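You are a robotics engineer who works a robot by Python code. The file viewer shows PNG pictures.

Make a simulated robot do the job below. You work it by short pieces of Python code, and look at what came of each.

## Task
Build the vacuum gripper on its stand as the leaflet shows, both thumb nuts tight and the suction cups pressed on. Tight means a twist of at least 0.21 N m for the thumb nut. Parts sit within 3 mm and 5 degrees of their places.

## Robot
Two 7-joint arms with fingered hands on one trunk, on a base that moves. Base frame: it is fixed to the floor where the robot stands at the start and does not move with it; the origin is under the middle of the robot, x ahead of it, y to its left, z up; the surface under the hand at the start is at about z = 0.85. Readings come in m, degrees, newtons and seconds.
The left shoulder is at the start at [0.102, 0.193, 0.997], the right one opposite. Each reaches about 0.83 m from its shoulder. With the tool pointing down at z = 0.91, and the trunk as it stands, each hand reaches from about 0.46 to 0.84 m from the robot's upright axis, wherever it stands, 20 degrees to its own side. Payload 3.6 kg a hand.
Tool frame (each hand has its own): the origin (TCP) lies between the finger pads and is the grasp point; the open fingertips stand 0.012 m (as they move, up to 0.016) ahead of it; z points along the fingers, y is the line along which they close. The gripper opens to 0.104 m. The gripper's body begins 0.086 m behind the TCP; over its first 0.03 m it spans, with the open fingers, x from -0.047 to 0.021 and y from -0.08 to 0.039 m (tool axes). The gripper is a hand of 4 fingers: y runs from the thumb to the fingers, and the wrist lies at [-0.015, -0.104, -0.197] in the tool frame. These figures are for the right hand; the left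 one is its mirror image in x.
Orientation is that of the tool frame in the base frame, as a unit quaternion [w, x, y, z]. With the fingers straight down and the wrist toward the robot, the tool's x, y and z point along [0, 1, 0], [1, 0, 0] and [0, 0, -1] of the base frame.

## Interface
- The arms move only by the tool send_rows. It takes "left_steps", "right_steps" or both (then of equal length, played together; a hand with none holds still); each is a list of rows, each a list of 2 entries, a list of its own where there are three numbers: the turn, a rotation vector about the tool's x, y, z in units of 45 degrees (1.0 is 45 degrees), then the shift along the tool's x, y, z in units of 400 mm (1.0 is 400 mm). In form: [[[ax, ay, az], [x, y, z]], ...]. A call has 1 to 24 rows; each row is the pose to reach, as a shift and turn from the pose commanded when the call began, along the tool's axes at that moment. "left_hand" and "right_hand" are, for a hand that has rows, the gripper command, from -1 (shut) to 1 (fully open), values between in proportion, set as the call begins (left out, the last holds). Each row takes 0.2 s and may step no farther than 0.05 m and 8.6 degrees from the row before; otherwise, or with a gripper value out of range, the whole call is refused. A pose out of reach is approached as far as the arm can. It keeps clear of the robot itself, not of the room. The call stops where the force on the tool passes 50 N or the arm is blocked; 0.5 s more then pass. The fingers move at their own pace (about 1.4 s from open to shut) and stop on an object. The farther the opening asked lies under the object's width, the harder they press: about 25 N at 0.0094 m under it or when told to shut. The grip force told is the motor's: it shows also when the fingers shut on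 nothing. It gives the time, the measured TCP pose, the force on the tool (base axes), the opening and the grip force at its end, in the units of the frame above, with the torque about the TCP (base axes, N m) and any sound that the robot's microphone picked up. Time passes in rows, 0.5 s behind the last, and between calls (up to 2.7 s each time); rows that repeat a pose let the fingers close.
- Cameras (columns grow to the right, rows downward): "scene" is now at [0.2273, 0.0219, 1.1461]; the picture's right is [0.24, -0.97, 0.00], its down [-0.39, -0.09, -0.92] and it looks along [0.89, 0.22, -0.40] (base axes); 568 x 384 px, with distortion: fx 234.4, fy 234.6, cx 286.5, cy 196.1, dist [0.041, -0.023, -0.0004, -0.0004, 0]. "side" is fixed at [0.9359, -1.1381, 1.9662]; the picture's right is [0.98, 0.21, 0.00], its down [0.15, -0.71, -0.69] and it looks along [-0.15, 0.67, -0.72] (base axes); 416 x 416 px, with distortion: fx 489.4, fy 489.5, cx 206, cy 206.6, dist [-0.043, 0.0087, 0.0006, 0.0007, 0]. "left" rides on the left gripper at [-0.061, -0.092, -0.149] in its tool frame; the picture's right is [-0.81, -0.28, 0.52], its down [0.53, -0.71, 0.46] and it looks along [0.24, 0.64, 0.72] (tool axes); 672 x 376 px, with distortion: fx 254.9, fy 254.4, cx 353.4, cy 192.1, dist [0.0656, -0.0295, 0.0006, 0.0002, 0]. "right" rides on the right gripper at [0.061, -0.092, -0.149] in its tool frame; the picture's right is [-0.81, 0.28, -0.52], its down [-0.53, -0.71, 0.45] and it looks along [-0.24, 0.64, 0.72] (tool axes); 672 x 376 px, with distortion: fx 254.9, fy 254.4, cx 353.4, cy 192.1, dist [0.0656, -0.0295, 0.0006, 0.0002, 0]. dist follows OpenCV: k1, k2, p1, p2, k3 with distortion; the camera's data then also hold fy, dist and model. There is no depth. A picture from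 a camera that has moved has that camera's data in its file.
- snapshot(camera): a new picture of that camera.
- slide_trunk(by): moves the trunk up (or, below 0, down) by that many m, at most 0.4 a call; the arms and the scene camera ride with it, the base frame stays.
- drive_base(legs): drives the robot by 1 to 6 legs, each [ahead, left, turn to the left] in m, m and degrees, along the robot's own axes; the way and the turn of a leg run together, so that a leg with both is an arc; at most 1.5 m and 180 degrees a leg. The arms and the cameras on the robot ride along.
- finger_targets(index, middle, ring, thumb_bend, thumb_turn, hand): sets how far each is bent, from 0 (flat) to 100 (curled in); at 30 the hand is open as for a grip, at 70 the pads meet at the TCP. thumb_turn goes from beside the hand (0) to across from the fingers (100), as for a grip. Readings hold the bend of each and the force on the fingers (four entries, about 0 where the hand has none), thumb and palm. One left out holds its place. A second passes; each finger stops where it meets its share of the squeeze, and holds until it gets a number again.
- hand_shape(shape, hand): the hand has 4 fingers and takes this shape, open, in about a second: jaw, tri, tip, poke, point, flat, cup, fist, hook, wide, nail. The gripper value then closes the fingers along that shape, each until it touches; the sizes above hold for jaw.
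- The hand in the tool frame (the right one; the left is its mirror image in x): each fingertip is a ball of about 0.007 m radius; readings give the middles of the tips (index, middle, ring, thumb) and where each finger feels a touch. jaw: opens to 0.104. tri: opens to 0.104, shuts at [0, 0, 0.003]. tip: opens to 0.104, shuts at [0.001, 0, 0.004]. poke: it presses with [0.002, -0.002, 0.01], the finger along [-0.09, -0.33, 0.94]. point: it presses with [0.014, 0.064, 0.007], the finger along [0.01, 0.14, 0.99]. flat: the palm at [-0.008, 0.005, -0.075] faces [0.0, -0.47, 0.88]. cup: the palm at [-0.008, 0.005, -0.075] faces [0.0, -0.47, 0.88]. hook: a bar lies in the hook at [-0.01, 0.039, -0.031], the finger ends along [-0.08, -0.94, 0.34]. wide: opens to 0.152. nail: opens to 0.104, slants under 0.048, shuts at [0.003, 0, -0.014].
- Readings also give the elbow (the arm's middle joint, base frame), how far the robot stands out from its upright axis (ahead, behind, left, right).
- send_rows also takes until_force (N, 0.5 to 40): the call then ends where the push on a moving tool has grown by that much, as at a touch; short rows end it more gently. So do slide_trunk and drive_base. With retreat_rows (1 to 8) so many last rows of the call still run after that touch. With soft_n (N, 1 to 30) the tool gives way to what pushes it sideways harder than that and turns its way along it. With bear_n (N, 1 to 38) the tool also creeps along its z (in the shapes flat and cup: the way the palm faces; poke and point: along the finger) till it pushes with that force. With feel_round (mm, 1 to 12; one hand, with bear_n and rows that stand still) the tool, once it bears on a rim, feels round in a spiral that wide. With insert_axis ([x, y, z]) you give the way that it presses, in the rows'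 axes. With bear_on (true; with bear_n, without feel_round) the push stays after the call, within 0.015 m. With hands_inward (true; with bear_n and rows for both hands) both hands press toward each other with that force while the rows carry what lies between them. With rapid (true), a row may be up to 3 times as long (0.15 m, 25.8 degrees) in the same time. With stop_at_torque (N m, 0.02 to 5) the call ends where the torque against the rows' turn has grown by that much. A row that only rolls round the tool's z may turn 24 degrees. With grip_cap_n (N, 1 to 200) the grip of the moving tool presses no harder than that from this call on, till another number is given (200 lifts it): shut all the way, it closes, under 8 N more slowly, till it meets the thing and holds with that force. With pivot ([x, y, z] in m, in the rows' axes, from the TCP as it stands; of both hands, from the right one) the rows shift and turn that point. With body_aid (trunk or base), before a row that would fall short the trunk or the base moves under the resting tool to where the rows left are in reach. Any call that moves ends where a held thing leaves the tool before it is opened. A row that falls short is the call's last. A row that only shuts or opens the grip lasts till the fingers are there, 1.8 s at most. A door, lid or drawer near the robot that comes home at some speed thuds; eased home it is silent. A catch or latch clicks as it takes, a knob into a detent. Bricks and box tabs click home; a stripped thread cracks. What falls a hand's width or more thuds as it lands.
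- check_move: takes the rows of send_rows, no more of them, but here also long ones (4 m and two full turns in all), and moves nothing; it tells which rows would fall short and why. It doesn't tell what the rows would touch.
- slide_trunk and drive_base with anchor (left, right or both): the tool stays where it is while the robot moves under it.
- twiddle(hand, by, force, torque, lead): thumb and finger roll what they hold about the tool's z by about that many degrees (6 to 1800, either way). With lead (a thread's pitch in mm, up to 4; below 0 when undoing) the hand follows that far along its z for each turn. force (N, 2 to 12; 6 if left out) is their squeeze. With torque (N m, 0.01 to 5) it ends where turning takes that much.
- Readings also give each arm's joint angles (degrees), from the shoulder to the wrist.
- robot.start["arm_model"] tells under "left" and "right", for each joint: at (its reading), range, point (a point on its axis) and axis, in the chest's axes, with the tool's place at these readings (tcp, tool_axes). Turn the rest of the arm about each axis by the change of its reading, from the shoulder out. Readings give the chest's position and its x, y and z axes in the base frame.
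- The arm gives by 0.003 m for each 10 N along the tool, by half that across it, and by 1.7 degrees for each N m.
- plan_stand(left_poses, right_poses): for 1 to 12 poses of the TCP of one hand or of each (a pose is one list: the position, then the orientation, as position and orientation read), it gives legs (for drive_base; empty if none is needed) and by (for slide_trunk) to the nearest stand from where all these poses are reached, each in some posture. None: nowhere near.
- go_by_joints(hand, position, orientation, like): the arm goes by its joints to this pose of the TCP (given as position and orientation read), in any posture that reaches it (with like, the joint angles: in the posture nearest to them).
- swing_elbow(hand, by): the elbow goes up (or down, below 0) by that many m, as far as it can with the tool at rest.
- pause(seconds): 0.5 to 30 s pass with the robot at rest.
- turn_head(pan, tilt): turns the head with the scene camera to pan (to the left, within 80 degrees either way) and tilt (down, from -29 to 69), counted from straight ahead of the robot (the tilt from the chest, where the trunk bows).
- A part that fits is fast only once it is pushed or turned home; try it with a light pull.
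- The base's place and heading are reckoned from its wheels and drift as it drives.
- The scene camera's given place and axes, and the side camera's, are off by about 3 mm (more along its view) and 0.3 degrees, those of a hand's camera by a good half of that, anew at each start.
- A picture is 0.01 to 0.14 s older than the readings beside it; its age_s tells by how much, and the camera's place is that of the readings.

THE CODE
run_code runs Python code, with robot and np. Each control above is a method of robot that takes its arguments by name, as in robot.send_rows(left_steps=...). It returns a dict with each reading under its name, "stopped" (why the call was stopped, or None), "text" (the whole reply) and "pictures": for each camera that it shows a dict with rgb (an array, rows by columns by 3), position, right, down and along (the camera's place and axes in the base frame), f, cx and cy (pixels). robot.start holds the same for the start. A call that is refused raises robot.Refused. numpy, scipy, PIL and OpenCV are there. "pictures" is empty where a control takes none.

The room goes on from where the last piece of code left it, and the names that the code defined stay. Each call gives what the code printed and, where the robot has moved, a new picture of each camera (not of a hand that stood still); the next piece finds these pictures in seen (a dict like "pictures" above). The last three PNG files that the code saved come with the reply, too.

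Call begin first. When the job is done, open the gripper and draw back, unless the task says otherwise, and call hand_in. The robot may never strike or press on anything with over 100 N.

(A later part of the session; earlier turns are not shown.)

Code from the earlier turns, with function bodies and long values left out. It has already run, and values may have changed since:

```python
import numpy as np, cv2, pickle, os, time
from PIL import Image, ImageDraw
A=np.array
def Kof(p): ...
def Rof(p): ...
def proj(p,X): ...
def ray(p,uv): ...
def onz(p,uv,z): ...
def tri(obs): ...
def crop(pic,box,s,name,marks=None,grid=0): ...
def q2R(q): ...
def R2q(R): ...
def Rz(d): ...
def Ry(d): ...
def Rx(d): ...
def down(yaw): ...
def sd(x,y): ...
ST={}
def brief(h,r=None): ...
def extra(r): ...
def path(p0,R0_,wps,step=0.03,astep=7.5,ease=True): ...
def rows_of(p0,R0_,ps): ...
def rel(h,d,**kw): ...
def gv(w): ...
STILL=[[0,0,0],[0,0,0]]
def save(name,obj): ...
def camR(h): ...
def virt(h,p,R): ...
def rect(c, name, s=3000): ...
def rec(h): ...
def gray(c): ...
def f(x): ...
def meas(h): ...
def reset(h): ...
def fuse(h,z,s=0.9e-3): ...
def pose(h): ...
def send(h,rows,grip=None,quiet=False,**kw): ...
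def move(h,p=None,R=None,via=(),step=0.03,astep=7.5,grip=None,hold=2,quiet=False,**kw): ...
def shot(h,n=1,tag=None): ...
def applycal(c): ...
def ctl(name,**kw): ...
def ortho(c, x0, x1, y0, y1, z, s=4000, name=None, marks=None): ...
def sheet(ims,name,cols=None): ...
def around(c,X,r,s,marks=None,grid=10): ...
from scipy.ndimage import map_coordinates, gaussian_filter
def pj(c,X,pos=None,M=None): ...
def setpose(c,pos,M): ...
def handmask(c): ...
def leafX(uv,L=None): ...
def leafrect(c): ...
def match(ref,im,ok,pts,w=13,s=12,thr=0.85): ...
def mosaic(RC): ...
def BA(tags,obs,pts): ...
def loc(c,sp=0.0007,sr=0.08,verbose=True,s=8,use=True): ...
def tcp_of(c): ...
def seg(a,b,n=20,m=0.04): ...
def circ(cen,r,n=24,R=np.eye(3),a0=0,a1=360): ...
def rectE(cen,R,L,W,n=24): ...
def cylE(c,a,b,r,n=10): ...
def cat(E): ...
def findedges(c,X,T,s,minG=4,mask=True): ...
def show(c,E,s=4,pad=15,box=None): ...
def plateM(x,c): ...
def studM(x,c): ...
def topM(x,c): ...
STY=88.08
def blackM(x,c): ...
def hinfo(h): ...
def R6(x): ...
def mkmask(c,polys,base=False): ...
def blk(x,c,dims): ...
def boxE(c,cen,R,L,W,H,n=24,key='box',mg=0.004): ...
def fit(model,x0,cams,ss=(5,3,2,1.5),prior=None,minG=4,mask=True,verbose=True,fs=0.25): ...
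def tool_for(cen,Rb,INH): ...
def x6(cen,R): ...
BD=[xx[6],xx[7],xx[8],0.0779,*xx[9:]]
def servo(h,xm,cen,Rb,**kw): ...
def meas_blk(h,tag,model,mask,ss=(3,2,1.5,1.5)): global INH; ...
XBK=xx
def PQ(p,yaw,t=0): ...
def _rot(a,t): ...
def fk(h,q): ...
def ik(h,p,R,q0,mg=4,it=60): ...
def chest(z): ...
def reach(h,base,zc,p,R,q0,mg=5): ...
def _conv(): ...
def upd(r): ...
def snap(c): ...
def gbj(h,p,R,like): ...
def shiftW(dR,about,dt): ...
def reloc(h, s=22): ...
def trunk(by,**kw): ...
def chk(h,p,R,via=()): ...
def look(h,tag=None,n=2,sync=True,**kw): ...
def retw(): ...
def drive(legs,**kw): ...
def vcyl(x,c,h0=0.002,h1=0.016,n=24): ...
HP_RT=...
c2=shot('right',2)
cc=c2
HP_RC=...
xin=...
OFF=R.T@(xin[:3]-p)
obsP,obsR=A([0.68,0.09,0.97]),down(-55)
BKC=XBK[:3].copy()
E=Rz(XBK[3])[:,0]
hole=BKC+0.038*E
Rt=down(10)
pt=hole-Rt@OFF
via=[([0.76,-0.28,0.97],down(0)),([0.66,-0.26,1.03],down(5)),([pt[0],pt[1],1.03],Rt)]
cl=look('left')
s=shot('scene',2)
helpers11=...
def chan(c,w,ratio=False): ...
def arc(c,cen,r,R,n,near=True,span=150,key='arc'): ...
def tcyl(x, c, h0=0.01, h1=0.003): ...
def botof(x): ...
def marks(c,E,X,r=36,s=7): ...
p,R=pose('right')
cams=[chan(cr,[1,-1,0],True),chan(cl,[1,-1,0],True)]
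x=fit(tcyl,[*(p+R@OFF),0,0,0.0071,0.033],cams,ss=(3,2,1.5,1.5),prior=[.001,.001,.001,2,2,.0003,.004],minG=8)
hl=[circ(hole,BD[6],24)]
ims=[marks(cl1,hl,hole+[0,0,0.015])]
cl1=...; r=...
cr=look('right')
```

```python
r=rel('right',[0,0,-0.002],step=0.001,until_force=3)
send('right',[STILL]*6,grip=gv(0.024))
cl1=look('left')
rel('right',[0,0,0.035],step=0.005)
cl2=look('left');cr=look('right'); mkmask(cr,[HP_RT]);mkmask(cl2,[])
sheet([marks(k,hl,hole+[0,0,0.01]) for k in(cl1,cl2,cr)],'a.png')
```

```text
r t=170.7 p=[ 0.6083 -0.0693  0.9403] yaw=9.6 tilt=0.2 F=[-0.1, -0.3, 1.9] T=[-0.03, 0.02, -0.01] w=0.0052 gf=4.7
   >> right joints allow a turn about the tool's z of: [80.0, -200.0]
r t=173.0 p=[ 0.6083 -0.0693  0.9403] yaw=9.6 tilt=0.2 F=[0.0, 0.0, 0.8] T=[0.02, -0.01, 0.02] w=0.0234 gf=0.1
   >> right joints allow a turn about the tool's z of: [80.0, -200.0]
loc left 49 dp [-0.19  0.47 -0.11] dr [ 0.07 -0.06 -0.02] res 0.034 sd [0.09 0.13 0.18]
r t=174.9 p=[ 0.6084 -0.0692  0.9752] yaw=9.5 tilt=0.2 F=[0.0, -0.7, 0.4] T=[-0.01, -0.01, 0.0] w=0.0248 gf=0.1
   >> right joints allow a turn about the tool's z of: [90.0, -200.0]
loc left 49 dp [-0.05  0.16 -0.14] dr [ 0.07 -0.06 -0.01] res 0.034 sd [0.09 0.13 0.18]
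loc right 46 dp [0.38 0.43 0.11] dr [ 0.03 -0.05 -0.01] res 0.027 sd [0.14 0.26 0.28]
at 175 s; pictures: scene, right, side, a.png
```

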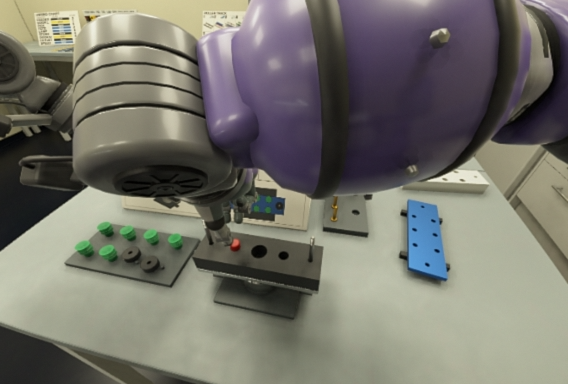

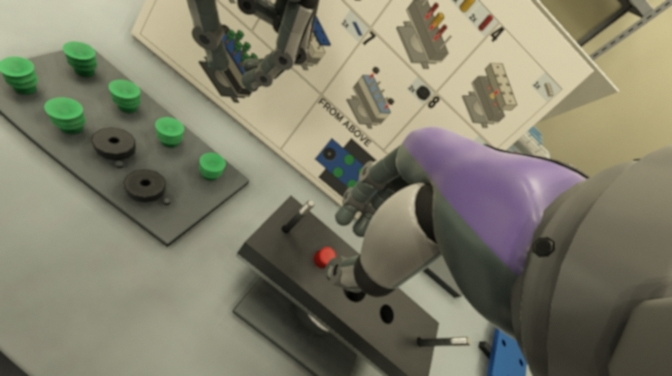

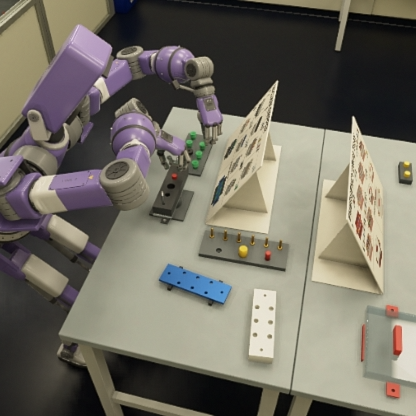

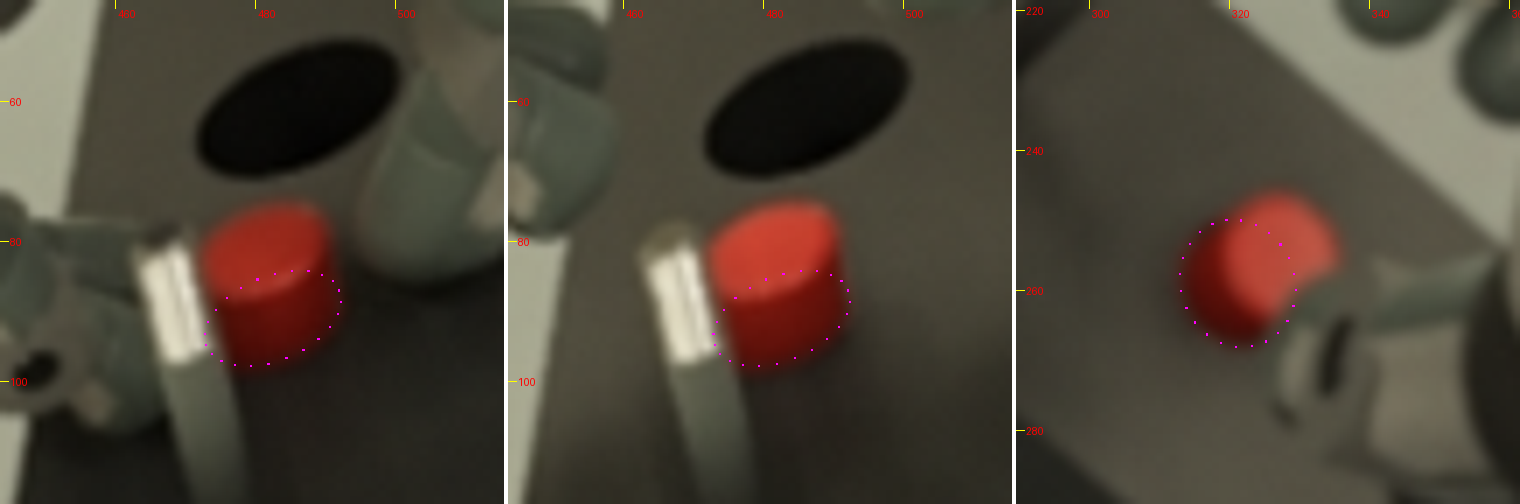

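```python
def topfit(x0,cams,r,w=(1,-1,0)):
    return fit(lambda x,c:[circ(x[:3],x[3],28)],[*x0,r],cams,ss=(3,2,1.5,1.5),minG=3)
xr=topfit([hole[0],hole[1],0.938],[cl2,cr],0.0068)
rel('right',[0,0,0.02]); ctl('hand_shape',shape='poke',hand='right'); hinfo('right'); print(ST['right_grip_width'])
cl3=look('left'); Image.fromarray(cl3['rgb']).crop((380,0,600,130)).resize((1100,650),Image.BICUBIC).save('a.png')
```

```text
fit [0.60917, -0.0708, 0.93767, 0.0075] n 41 med 0.114 inl 0.95 sd [9e-05, 0.00016, 0.00018, 7e-05]
r t=175.6 p=[ 0.6087 -0.0691  0.9954] yaw=9.6 tilt=0.2 F=[-0.2, -0.4, -0.2] T=[0.01, 0.01, -0.02] w=0.0248 gf=0.1
   >> right joints allow a turn about the tool's z of: [100.0, -190.0]
  tips [[0.0015, 0.0031, 0.004], [-0.0089, -0.0023, -0.0415], [-0.0255, -0.0071, -0.0485], [0.0118, -0.0004, -0.0356]] ff [0.1, 0.1, 0.0, 0.0, 0.0, 0.0] bend [69.0, 90.0, 91.0, 100.0, 92.0]
0.0001
loc left 49 dp [-0.26  0.4  -0.1 ] dr [ 0.07 -0.06 -0.01] res 0.036 sd [0.09 0.13 0.18]
at 177 s; pictures: scene, right, side, a.png
```

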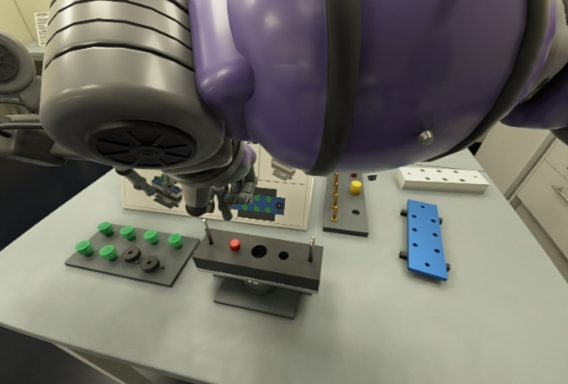

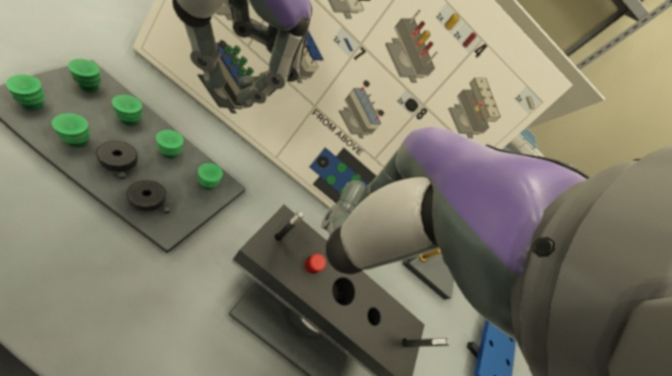

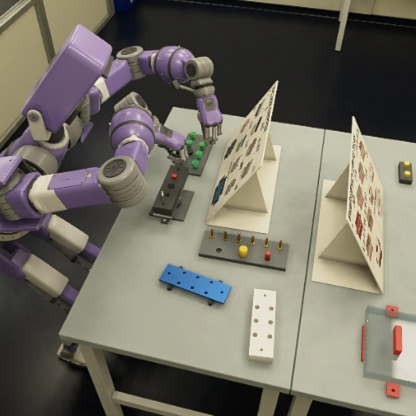

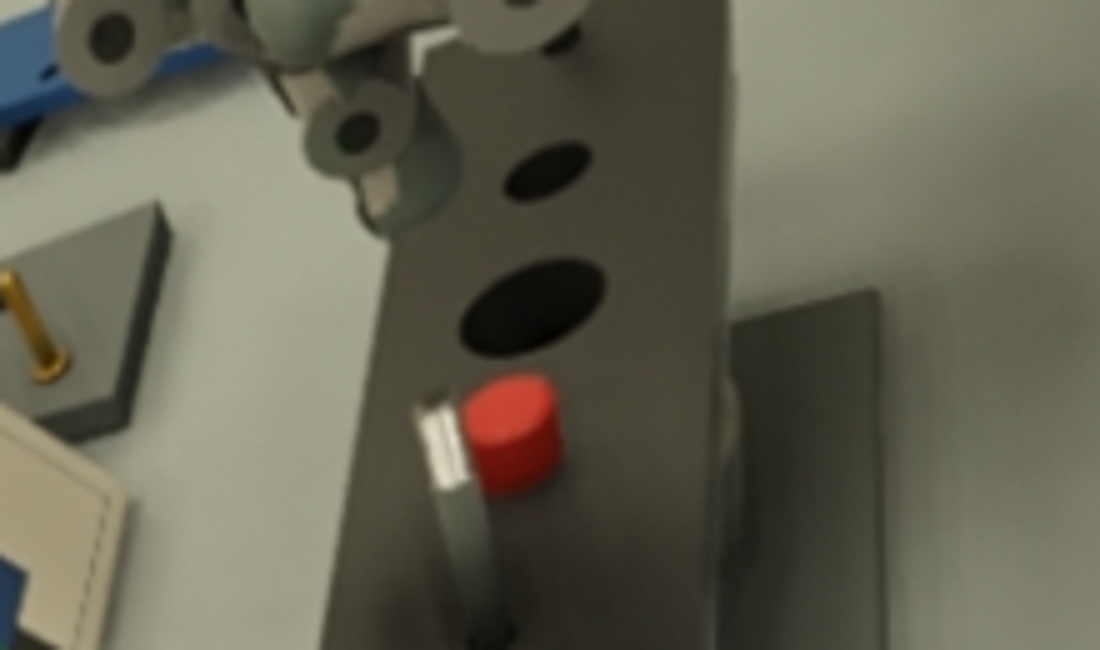

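```python
p,R=pose('right'); pt=A([xr[0],xr[1],0])-R@A([0.0015,0.0025,0]); pt[2]=0.954
move('right',pt,R,step=0.005,until_force=4)
r=rel('right',[0,0,-0.012],step=0.0007,until_force=10)
ctl('pause',seconds=0.5); brief('right'); hinfo('right')
cl1=look('left')
rel('right',[0,0,0.04],step=0.01)
cl2=look('left');cr=look('right');mkmask(cr,[HP_RT]);mkmask(cl2,[])
xr=topfit([hole[0],hole[1],0.938],[cl2,cr],0.0072)
sheet([marks(k,hl,hole+[0,0,0.01]) for k in(cl1,cl2,cr)],'a.png')
```

```text
r t=179.6 p=[ 0.6069 -0.0727  0.9539] yaw=9.6 tilt=0.2 F=[0.0, 0.2, -0.8] T=[0.02, 0.04, 0.0] w=0.0001 gf=0.1
   >> right joints allow a turn about the tool's z of: [90.0, -200.0]
r t=183.0 p=[ 0.6061 -0.0718  0.9511] yaw=9.6 tilt=0.3 F=[-0.6, 0.4, 4.0] T=[0.0, -0.06, 0.0] w=0.0001 gf=0.0 STOP:stopped in row 15 (right hand): the force on the tool changed by as much as was asked; the commanded pose now lies on the row's line, as far along as the tool got
   >> right joints allow a turn about the tool's z of: [90.0, -200.0] | stopped in row 15 (right hand): the force on the tool changed by as much as was asked; the commanded pose now lies on the row's line, as far along as the tool got
r t=183.6 p=[ 0.6061 -0.0718  0.9511] yaw=9.6 tilt=0.3 F=[0.8, 0.7, 5.1] T=[0.04, -0.02, 0.0] w=0.0001 gf=0.1
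  tips [[0.0017, 0.0024, 0.003], [-0.0088, -0.0038, -0.0468], [-0.0242, -0.0067, -0.0548], [0.0063, -0.0032, -0.0412]] ff [4.9, 0.0, 0.0, 0.1, 0.0, 0.0] bend [71.0, 93.0, 95.0, 100.0, 100.0]
loc left 49 dp [0.3  0.09 0.19] dr [ 0.07 -0.07 -0.02] res 0.036 sd [0.09 0.13 0.19]
r t=184.9 p=[ 0.6065 -0.0719  0.9905] yaw=9.6 tilt=0.2 F=[-1.7, 0.5, -0.2] T=[-0.01, -0.01, 0.03] w=0.0001 gf=0.0
   >> right joints allow a turn about the tool's z of: [100.0, -200.0]
loc left 49 dp [ 0.15  0.18 -0.25] dr [ 0.09 -0.05 -0.09] res 0.035 sd [0.09 0.13 0.19]
loc right 49 dp [0.15 0.05 0.34] dr [-0.02 -0.06  0.01] res 0.035 sd [0.15 0.28 0.29]
fit [0.60908, -0.07091, 0.93785, 0.00742] n 48 med 0.075 inl 0.94 sd [8e-05, 0.00014, 0.00017, 6e-05]
at 185 s; pictures: scene, right, side, a.png
```

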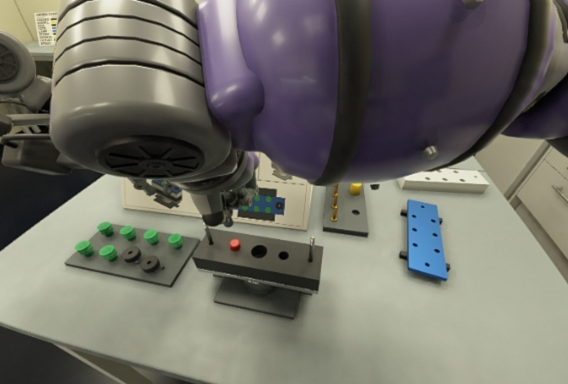

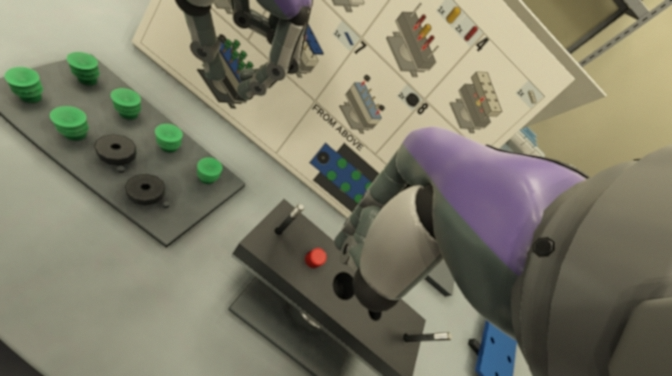

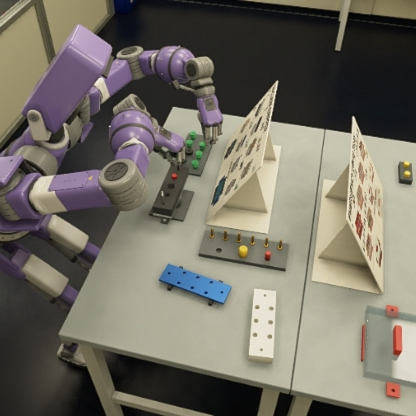

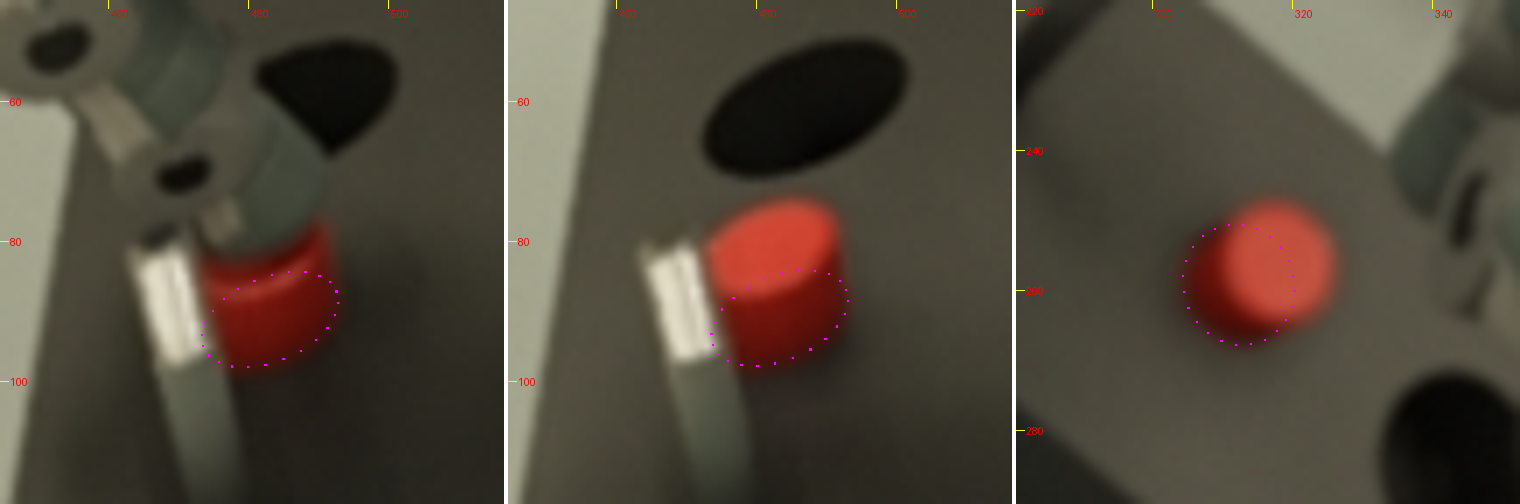

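```python
def tostand_safe(h='right'):
    p,R=pose(h); 
    if p[2]<1.02: move(h,[p[0],p[1],1.025],R,step=0.015,quiet=True)
def pick_cyl(X,r,yaw,w,yc,zg=0.886,cap=7):
    Rg=down(yaw); pg=A([X[0],X[1],zg])-Rg@A([0,yc,0])
    move('right',pg+[0,0,0.035],Rg,grip=gv(w),via=[([0.68,-0.27,1.025],down(10)),([pg[0]-0.03,pg[1]-0.01,0.96],Rg)])
    c=look('right','p0'); mkmask(c,[HP_RT])
    x=fit(vcyl,[*X[:3],r],[c],ss=(3,2,1.5),prior=[1,1,0.0003,0.0002])
    assert np.linalg.norm(x[:2]-X[:2])<0.003 and fit.q[2]>0.75
    pg=A([x[0],x[1],zg])-Rg@A([0,yc,0])
    r_=move('right',pg,Rg,step=0.005,until_force=3); assert not r_['stopped']
    c1=shot('right',2); mkmask(c1,[HP_RT])
    x1=fit(vcyl,x,[c1],ss=(2,1.5),prior=[.002,.002,0.0003,0.0002]); p,R=pose('right'); print('in hand before',R.T@(x1[:3]-p))
    send('right',[STILL]*10,grip=-1,grip_cap_n=cap); hinfo('right')
    rel('right',[0,0,0.03],step=0.003)
    c2=shot('right',2)
    return [marks(c,vcyl(x,c),x[:3]),marks(c1,vcyl(x1,c1),x1[:3]),marks(c2,vcyl(x1+[0,0,0.03,0],c2),x1[:3]+[0,0,0.03])],R.T@(x1[:3]-p)
tostand_safe(); ctl('hand_shape',shape='tri',hand='right')
ims,OFF=pick_cyl(A([0.8593,-0.2708,0.8895]),0.0113,15,0.037,0.001)
sheet(ims,'a.png')
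```

```text
r t=190.8 p=[ 0.8586 -0.2696  0.9204] yaw=15.1 tilt=0.3 F=[-0.7, -0.9, 0.2] T=[-0.03, 0.0, 0.02] w=0.0364 gf=0.1
   >> right joints allow a turn about the tool's z of: [100.0, -80.0]
loc: only 1
fit [0.86034, -0.27106, 0.88948, 0.01118] n 25 med 0.149 inl 0.8 sd [0.0003, 0.00015, 0.00025, 0.00014]
r t=192.7 p=[ 0.8598 -0.2712  0.8853] yaw=14.9 tilt=0.3 F=[0.7, 0.4, 0.2] T=[-0.01, 0.04, 0.03] w=0.0364 gf=0.0
   >> right joints allow a turn about the tool's z of: [100.0, -80.0]
fit [0.86087, -0.27111, 0.88952, 0.01133] n 15 med 0.103 inl 1.0 sd [0.00024, 0.00021, 0.00025, 0.00016]
in hand before [-0.0002  0.0012 -0.0043]
r t=195.8 p=[ 0.8596 -0.2712  0.8852] yaw=14.9 tilt=0.3 F=[-0.8, 0.4, 1.2] T=[0.03, 0.0, -0.02] w=0.0161 gf=7.2
   >> right joints allow a turn about the tool's z of: [100.0, -80.0]
  tips [[0.0093, 0.0138, 0.004], [-0.0093, 0.0149, 0.0038], [-0.025, -0.0037, -0.0666], [0.001, -0.0175, 0.0032]] ff [2.1, 4.1, 0.0, 0.0, 6.8, 0.0] bend [64.0, 64.0, 100.0, 64.0, 100.0]
r t=198.4 p=[ 0.8596 -0.271   0.9153] yaw=14.9 tilt=0.2 F=[-0.4, 0.7, 0.1] T=[0.02, -0.01, -0.02] w=0.0166 gf=7.1
   >> right joints allow a turn about the tool's z of: [100.0, -80.0]
at 198 s; pictures: scene, right, side, a.png
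```

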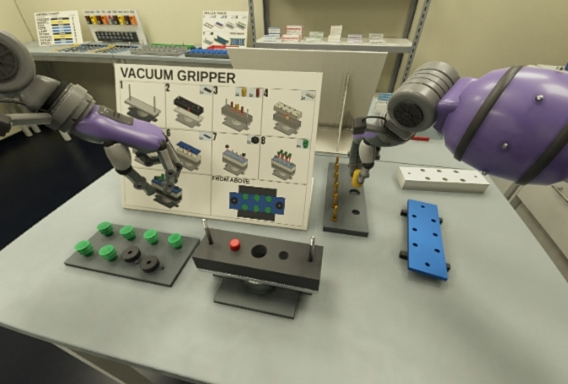

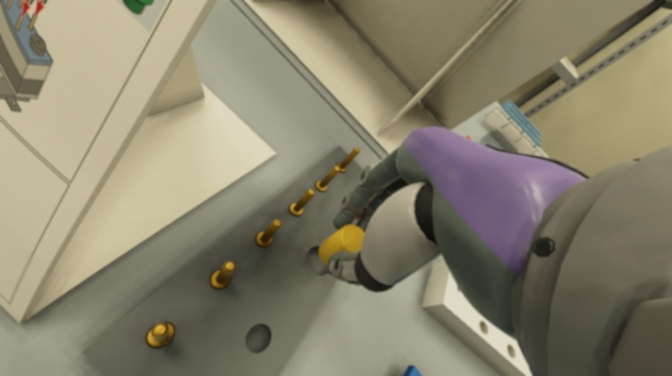

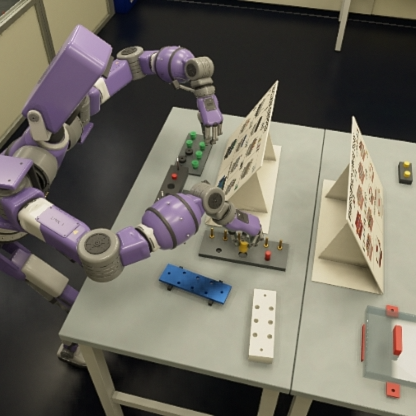

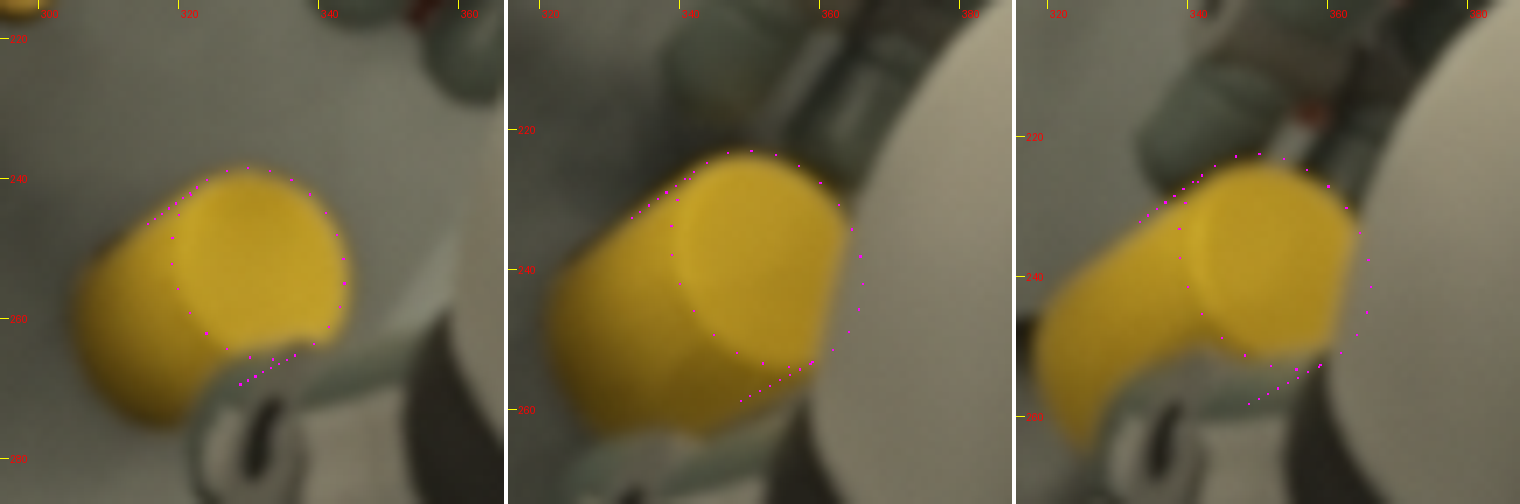

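```python
def carry(hole,OFF,yaw,z):
    p,R=pose('right'); Rt=down(yaw); pt=hole-Rt@OFF; pt[2]=z
    via=[([p[0]-0.01,p[1]-0.01,0.96],R),([0.76,-0.29,0.98],down(10)),([0.66,-0.26,1.03],down(10)),([pt[0],pt[1],1.03],Rt)]
    assert chk('right',pt,Rt,via=via); r=move('right',pt,Rt,via=via,step=0.02); assert not r['stopped']
def meas_cyl(hole,rh,r,L,w,x0=None,h0=0.010):
    cr=look('right',verbose=False); cl=look('left',verbose=False); p,R=pose('right'); mkmask(cr,[HP_RC]); mkmask(cl,[])
    cams=[chan(cr,w,True),chan(cl,w,True)]
    x=fit(lambda x,c:tcyl(x,c,h0),[*(p+R@OFF),0,0,r,L] if x0 is None else x0,cams,ss=(2.5,2,1.5,1.5),prior=[.001,.001,.001,1.5,1.5,.0002,.001],minG=8)
    print('bottom',botof(x),'hole',hole,'d mm',1000*(hole-botof(x)))
    hl=[circ(hole,rh,24)]
    return x,[marks(c,tcyl(x,c,h0)+hl,hole+[0,0,0.02]) for c in(cr,cl)]
hole=BKC.copy(); OFF=OFF+[-0.0005,-0.0005,0]
carry(hole,OFF,10,0.965)
x,ims=meas_cyl(hole,BD[7],0.0113,0.036,[.5,.5,-1]); sheet(ims,'a.png')
```

```text
every row is in reach
r t=204.7 p=[ 0.6054 -0.1077  0.9649] yaw=10.4 tilt=0.3 F=[0.1, 0.2, -0.5] T=[0.02, 0.0, 0.03] w=0.0154 gf=7.2
   >> right joints allow a turn about the tool's z of: [110.0, -240.0]
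fit [0.60593, -0.10853, 0.96985, 0.92441, 1.02501, 0.01186, 0.03629] n 67 med 0.179 inl 0.79 sd [0.00018, 0.00032, 0.00017, 0.71872, 0.42779, 9e-05, 0.00019]
bottom [ 0.6053 -0.1079  0.9336] hole [ 0.6077 -0.1081  0.9273] d mm [ 2.3996 -0.1091 -6.3058]
at 205 s; pictures: scene, right, side, a.png
```

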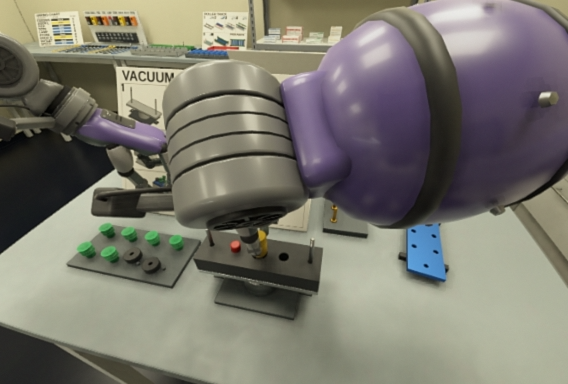

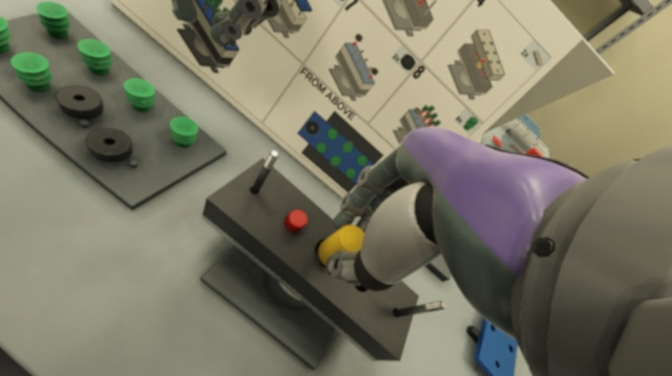

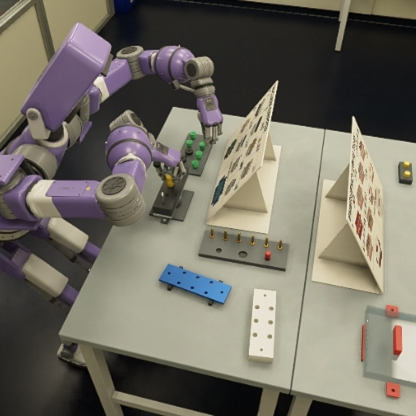

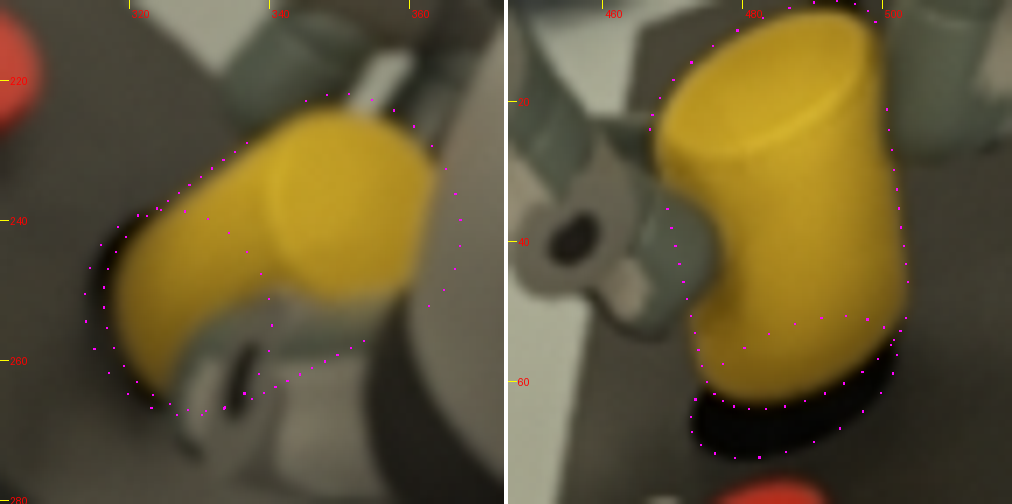

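```python
def meas_cyl(hole,rh,r,L,w,x0=None,h0=0.010,lin=True):
    cr=look('right',verbose=False); cl=look('left',verbose=False); p,R=pose('right'); mkmask(cr,[HP_RC]); mkmask(cl,[])
    cams=[chan(cr,w),chan(cl,w)]
    x=fit(lambda x,c:tcyl(x,c,h0),[*(p+R@OFF),0,0,r,L] if x0 is None else x0,cams,ss=(2.5,2,1.5,1.5),prior=[.001,.001,.001,1.5,1.5,.0002,.001],minG=3)
    print('bottom',botof(x),'hole',hole,'d mm',1000*(hole-botof(x)))
    hl=[circ(hole,rh,24)]
    return x,[marks(c,tcyl(x,c,h0)+hl,hole+[0,0,0.02]) for c in(cr,cl)]
rel('right',[0.002,0,-0.003],step=0.002)
x,ims=meas_cyl(hole,BD[7],0.0115,0.036,[.5,.5,-1]); sheet(ims,'a.png')
d=hole-botof(x)
if np.linalg.norm(d[:2])<0.001:
    rel('right',[d[0],d[1],0],quiet=True)
    r=rel('right',[0,0,-0.021],step=0.001,until_force=3)
    cl1=look('left',verbose=False); sheet(ims+[marks(cl1,[circ(hole,BD[7])],hole+[0,0,0.015])],'a.png')
```

```text
r t=205.7 p=[ 0.6077 -0.1082  0.9613] yaw=10.4 tilt=0.3 F=[0.0, -0.4, -0.4] T=[0.02, -0.01, 0.01] w=0.0154 gf=6.7
   >> right joints allow a turn about the tool's z of: [110.0, -240.0]
fit [0.60886, -0.10905, 0.96506, -0.20141, 1.43487, 0.01164, 0.03464] n 67 med 0.12 inl 0.88 sd [0.0002, 0.00029, 0.00016, 0.64644, 0.42576, 8e-05, 0.00019]
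bottom [ 0.608  -0.1092  0.9304] hole [ 0.6077 -0.1081  0.9273] d mm [-0.3082  1.1183 -3.16  ]
at 206 s; pictures: scene, side, a.png
```

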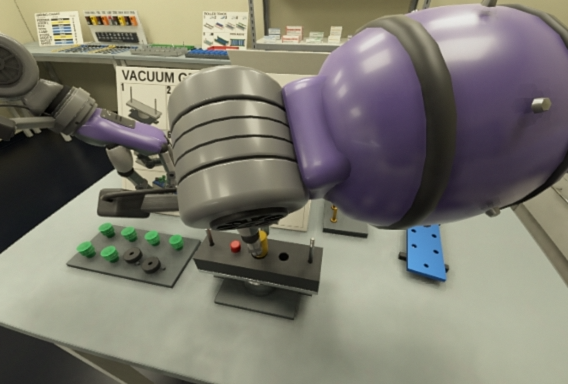

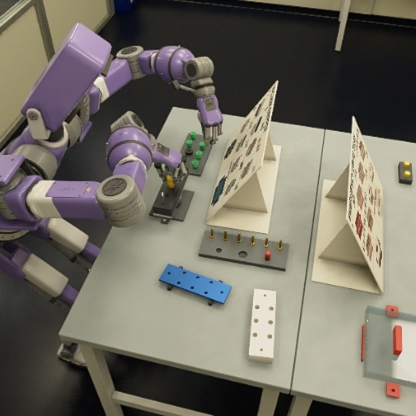

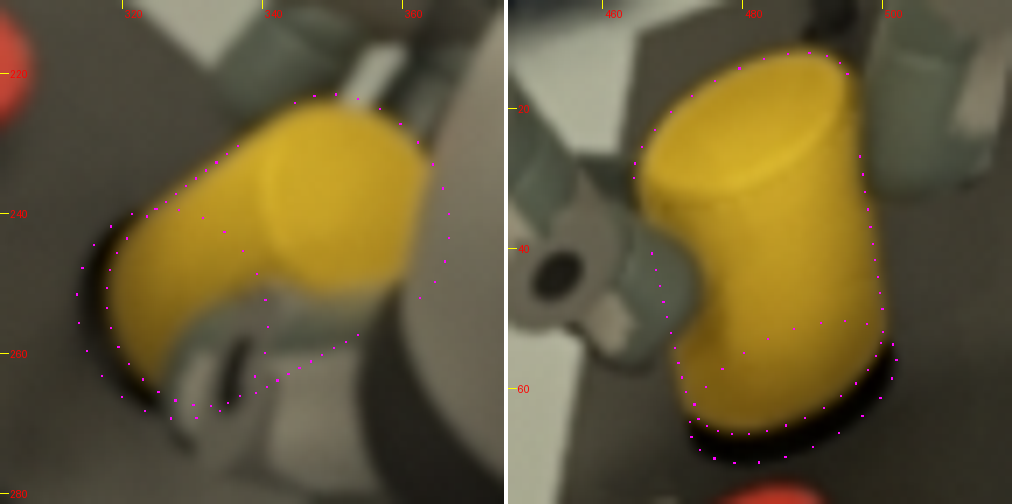

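```python
rel('right',[-0.0003,0.0007,0],quiet=True)
r=rel('right',[0,0,-0.020],step=0.001,until_force=3)
cl1=look('left',verbose=False); ims=[marks(cl1,[circ(hole,BD[7])],hole+[0,0,0.015])]
if pose('right')[0][2]<0.946:
    send('right',[STILL]*6,grip=gv(0.034)); rel('right',[0,0,0.04],step=0.005)
    cl2=look('left',verbose=False);cr=look('right',verbose=False); mkmask(cr,[HP_RT]);mkmask(cl2,[])
    xy_=topfit([hole[0],hole[1],0.9375],[cl2,cr],0.0115)
    ims+=[marks(k,[circ(xy_[:3],xy_[3])],hole+[0,0,0.01]) for k in(cl2,cr)]
sheet(ims,'a.png')
```

```text
r t=211.0 p=[ 0.6076 -0.1076  0.941 ] yaw=10.3 tilt=0.3 F=[0.4, -0.1, 0.5] T=[0.0, 0.01, 0.01] w=0.0154 gf=7.1
   >> right joints allow a turn about the tool's z of: [110.0, -240.0]
r t=213.2 p=[ 0.6076 -0.1076  0.941 ] yaw=10.3 tilt=0.3 F=[0.2, 0.4, 0.0] T=[0.01, -0.03, -0.01] w=0.0351 gf=0.1
   >> right joints allow a turn about the tool's z of: [110.0, -240.0]
r t=215.3 p=[ 0.6075 -0.1076  0.981 ] yaw=10.3 tilt=0.3 F=[0.3, -0.4, 0.0] T=[0.03, -0.03, 0.02] w=0.0351 gf=0.1
   >> right joints allow a turn about the tool's z of: [110.0, -240.0]
fit [0.6082, -0.1077, 0.93867, 0.0113] n 43 med 0.172 inl 0.88 sd [0.0001, 0.0002, 0.00018, 7e-05]
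at 215 s; pictures: scene, right, side, a.png
```

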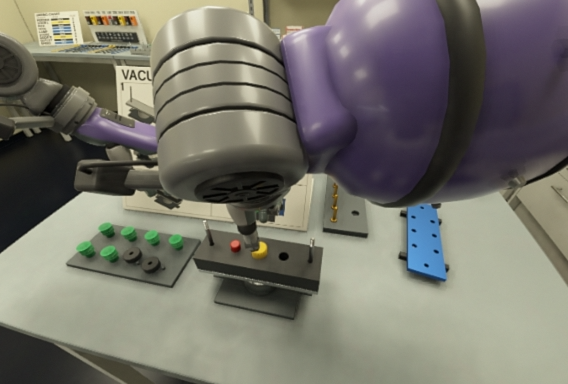

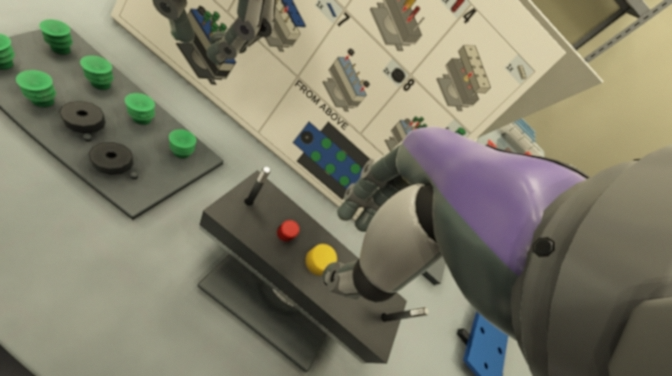

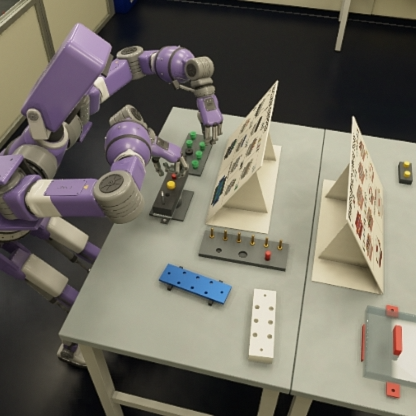

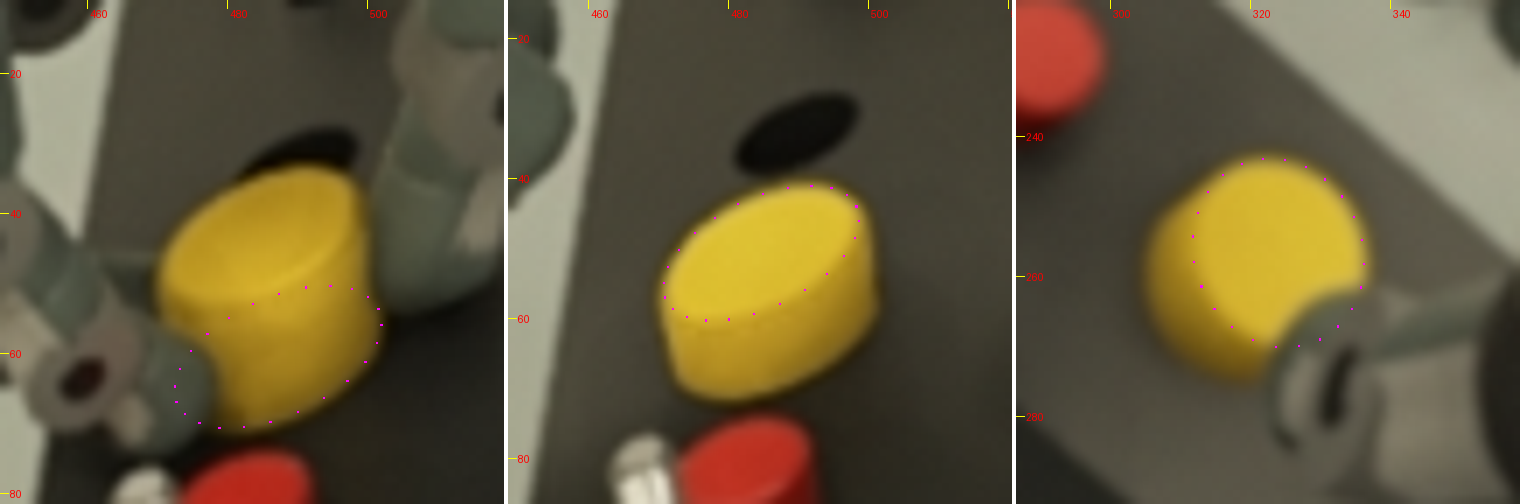

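```python
tostand_safe()
print(chk('right',[0.93,-0.272,0.925],down(20)))
ims0,OFF=pick_cyl(A([0.9307,-0.2715,0.8895]),0.0072,20,0.03,0.0012)
rel('left',[0,-0.035,0])
hole=BKC-0.038*E
carry(hole,OFF,20,0.965)
x,ims=meas_cyl(hole,BD[6],0.0072,0.035,[1,-1,0]); sheet(ims0+ims,'a.png',3)
```

```text
every row is in reach
True
r t=220.3 p=[ 0.9292 -0.2732  0.9194] yaw=19.9 tilt=0.2 F=[0.3, 0.8, -0.5] T=[0.02, 0.0, 0.0] w=0.0291 gf=0.0
   >> right joints allow a turn about the tool's z of: [70.0, -30.0]
loc: only 0
fit [0.92836, -0.27232, 0.88951, 0.00728] n 26 med 0.085 inl 0.96 sd [0.00019, 0.0001, 0.00025, 8e-05]
r t=222.2 p=[ 0.9275 -0.2725  0.8862] yaw=19.9 tilt=0.2 F=[1.5, -0.5, 0.6] T=[-0.02, -0.02, 0.03] w=0.0291 gf=0.0
   >> right joints allow a turn about the tool's z of: [70.0, -30.0]
fit [0.9291, -0.27195, 0.88949, 0.007] n 20 med 0.059 inl 1.0 sd [0.00022, 9e-05, 0.00025, 7e-05]
in hand before [ 0.0002  0.0017 -0.0032]
r t=225.5 p=[ 0.9276 -0.2727  0.8863] yaw=19.9 tilt=0.2 F=[0.4, 0.6, 0.8] T=[-0.01, 0.01, -0.01] w=0.008 gf=7.1
   >> right joints allow a turn about the tool's z of: [70.0, -30.0]
  tips [[0.0085, 0.0101, 0.0046], [-0.0088, 0.0111, 0.0044], [-0.0242, -0.0047, -0.0647], [0.0, -0.0116, 0.0036]] ff [2.5, 3.7, 0.0, 0.0, 5.7, 0.0] bend [68.0, 67.0, 100.0, 67.0, 100.0]
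r t=228.1 p=[ 0.9275 -0.2728  0.9164] yaw=19.9 tilt=0.1 F=[0.7, -0.9, 0.3] T=[-0.04, 0.04, 0.0] w=0.0083 gf=6.8
   >> right joints allow a turn about the tool's z of: [70.0, -30.0]
l t=229.0 p=[0.6798 0.0533 0.9687] yaw=-55.1 tilt=0.1 F=[0.0, -0.1, 1.2] T=[0.0, -0.03, -0.02] w=0.01 gf=0.1
   >> left joints allow a turn about the tool's z of: [160.0, -190.0]
every row is in reach
r t=235.8 p=[ 0.604  -0.1463  0.9661] yaw=19.9 tilt=0.4 F=[0.5, 0.2, -0.4] T=[0.01, 0.01, 0.0] w=0.0065 gf=6.9
   >> right joints allow a turn about the tool's z of: [120.0, -240.0]
fit [0.60562, -0.14658, 0.96869, 1.29576, -1.53343, 0.00721, 0.03433] n 76 med 0.151 inl 0.91 sd [0.00013, 0.0002, 0.00014, 0.4119, 0.30492, 6e-05, 0.00018]
bottom [ 0.6065 -0.1458  0.9344] hole [ 0.6065 -0.146   0.9273] d mm [-0.0718 -0.2397 -7.1147]
at 236 s; pictures: scene, right, left, side, a.png
```

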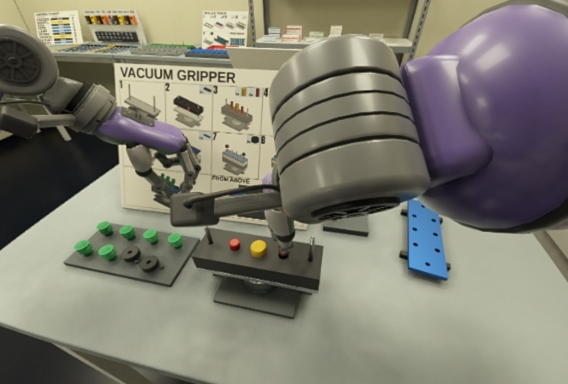

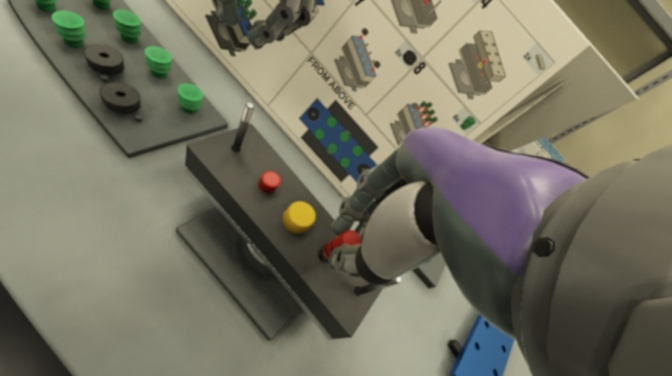

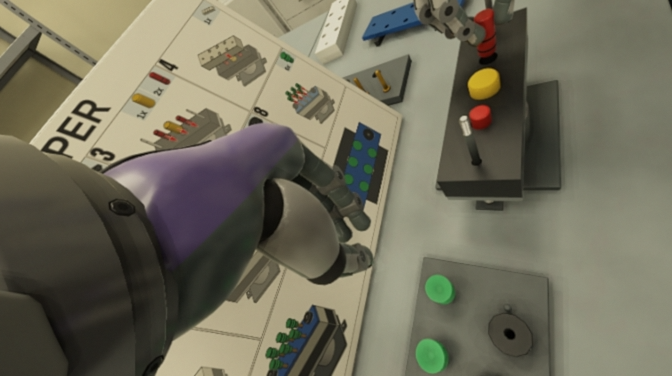

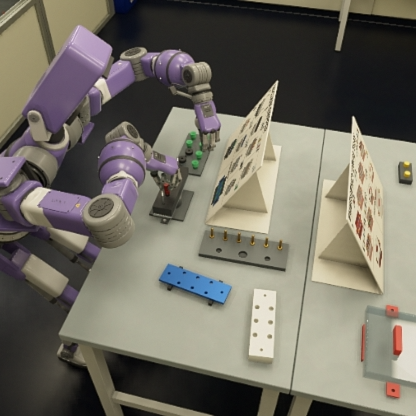

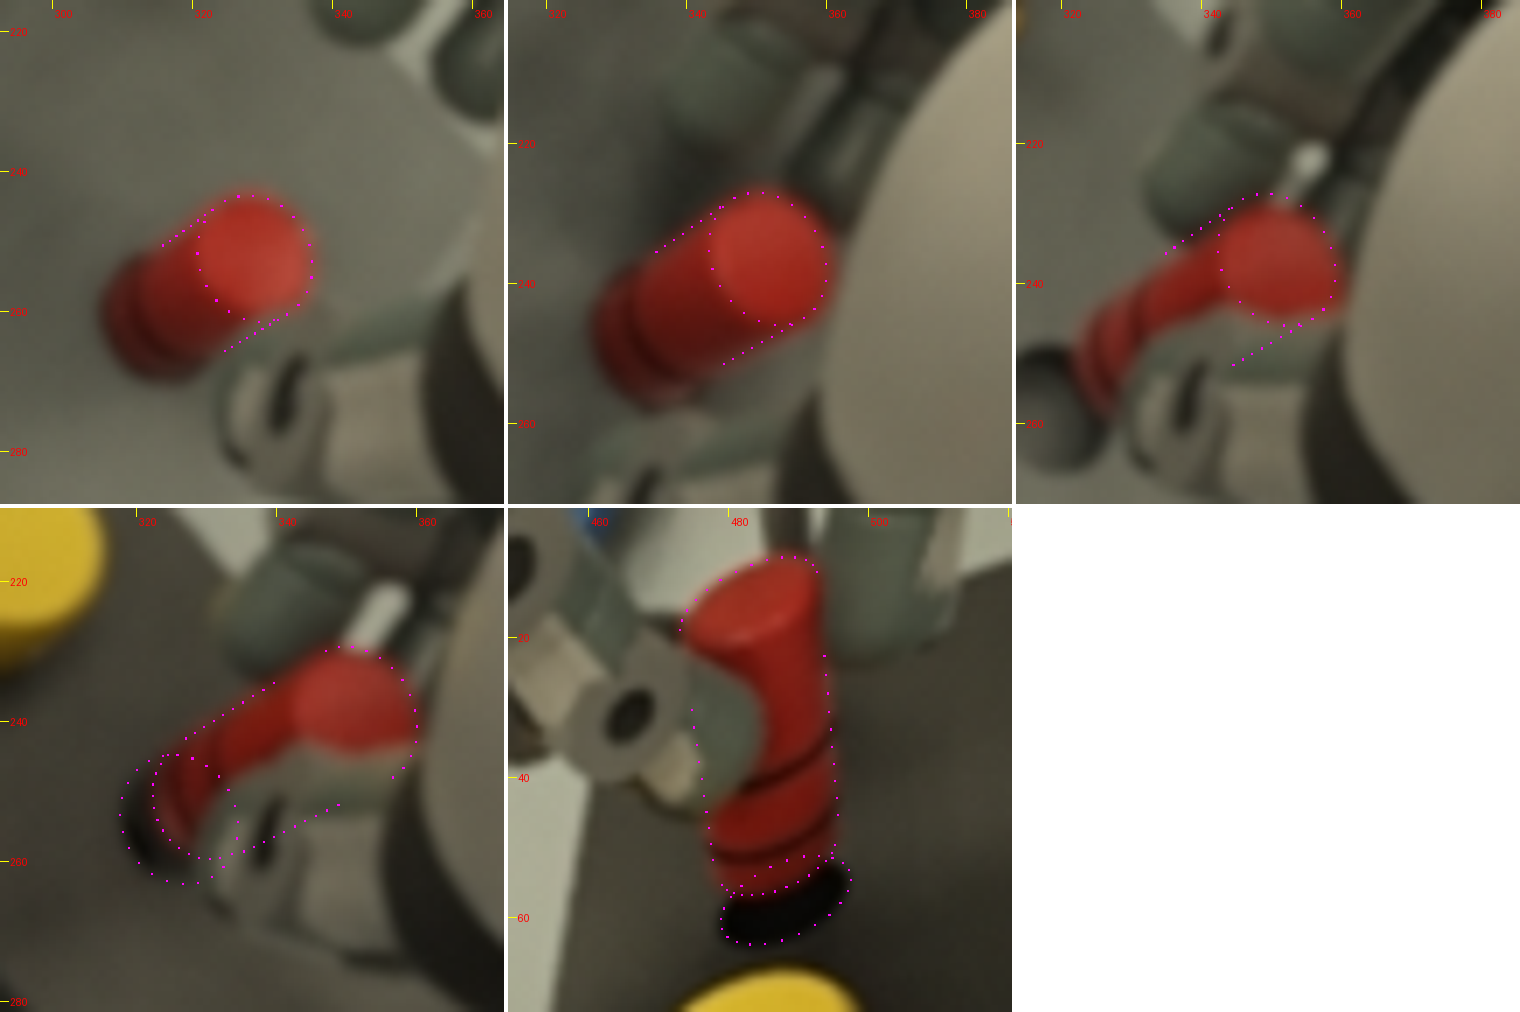

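```python
r=rel('right',[0,0,-0.012],step=0.001,until_force=3)
if not r['stopped']: r=rel('right',[0.0005,0,-0.011],step=0.001,until_force=3)
hinfo('right')
cl1=look('left',verbose=False); ims=[marks(cl1,[circ(hole,BD[6])],hole+[0,0,0.015])]
if pose('right')[0][2]<0.949:
    send('right',[STILL]*6,grip=gv(0.022)); rel('right',[0,0,0.045],step=0.005)
    cl2=look('left',verbose=False);cr=look('right',verbose=False); mkmask(cr,[HP_RT]);mkmask(cl2,[])
    xy_=topfit([hole[0],hole[1],0.9375],[cl2,cr],0.0073)
    ims+=[marks(k,[circ(xy_[:3],xy_[3])],hole+[0,0,0.01]) for k in(cl2,cr)]
sheet(ims,'a.png')
def leafcrop(c,u0,u1,v0,v1,k=6):
    u,v=np.meshgrid(np.arange(u0,u1,1/k),np.arange(v0,v1,1/k)); m=pj(c,leafX(np.c_[u.ravel(),v.ravel()])).reshape(*u.shape,2).astype(np.float32)
    return Image.fromarray(cv2.remap(c['rgb'],m[...,0],m[...,1],cv2.INTER_CUBIC))
leafcrop(look('left',n=6,verbose=False),250,490,30,140).save('b.png')
```

```text
r t=238.8 p=[ 0.605  -0.1462  0.9544] yaw=19.9 tilt=0.4 F=[-0.2, -0.4, -0.2] T=[0.01, -0.02, 0.03] w=0.0065 gf=7.8
   >> right joints allow a turn about the tool's z of: [120.0, -240.0]
r t=241.8 p=[ 0.6055 -0.1463  0.9432] yaw=19.9 tilt=0.4 F=[-0.1, 1.9, -1.0] T=[-0.01, -0.01, -0.02] w=0.0069 gf=6.8
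   >> right joints allow a turn about the tool's z of: [120.0, -240.0]
  tips [[0.0085, 0.0101, 0.0046], [-0.0084, 0.0106, 0.0039], [-0.0242, -0.0047, -0.0647], [0.0, -0.0116, 0.0036]] ff [2.8, 4.9, 0.0, 0.0, 6.6, 0.0] bend [68.0, 68.0, 100.0, 67.0, 100.0]
r t=244.2 p=[ 0.6055 -0.1463  0.9432] yaw=19.9 tilt=0.4 F=[-0.2, 0.2, 0.1] T=[-0.03, 0.01, 0.01] w=0.0196 gf=0.0
   >> right joints allow a turn about the tool's z of: [120.0, -240.0]
r t=246.6 p=[ 0.6056 -0.1464  0.988 ] yaw=19.9 tilt=0.4 F=[0.4, 0.4, 0.0] T=[0.0, 0.0, 0.0] w=0.0196 gf=0.0
   >> right joints allow a turn about the tool's z of: [120.0, -230.0]
fit [0.60745, -0.14578, 0.93824, 0.00741] n 47 med 0.123 inl 1.0 sd [6e-05, 0.00013, 0.00013, 6e-05]
at 247 s; pictures: scene, right, side, a.png, b.png
```

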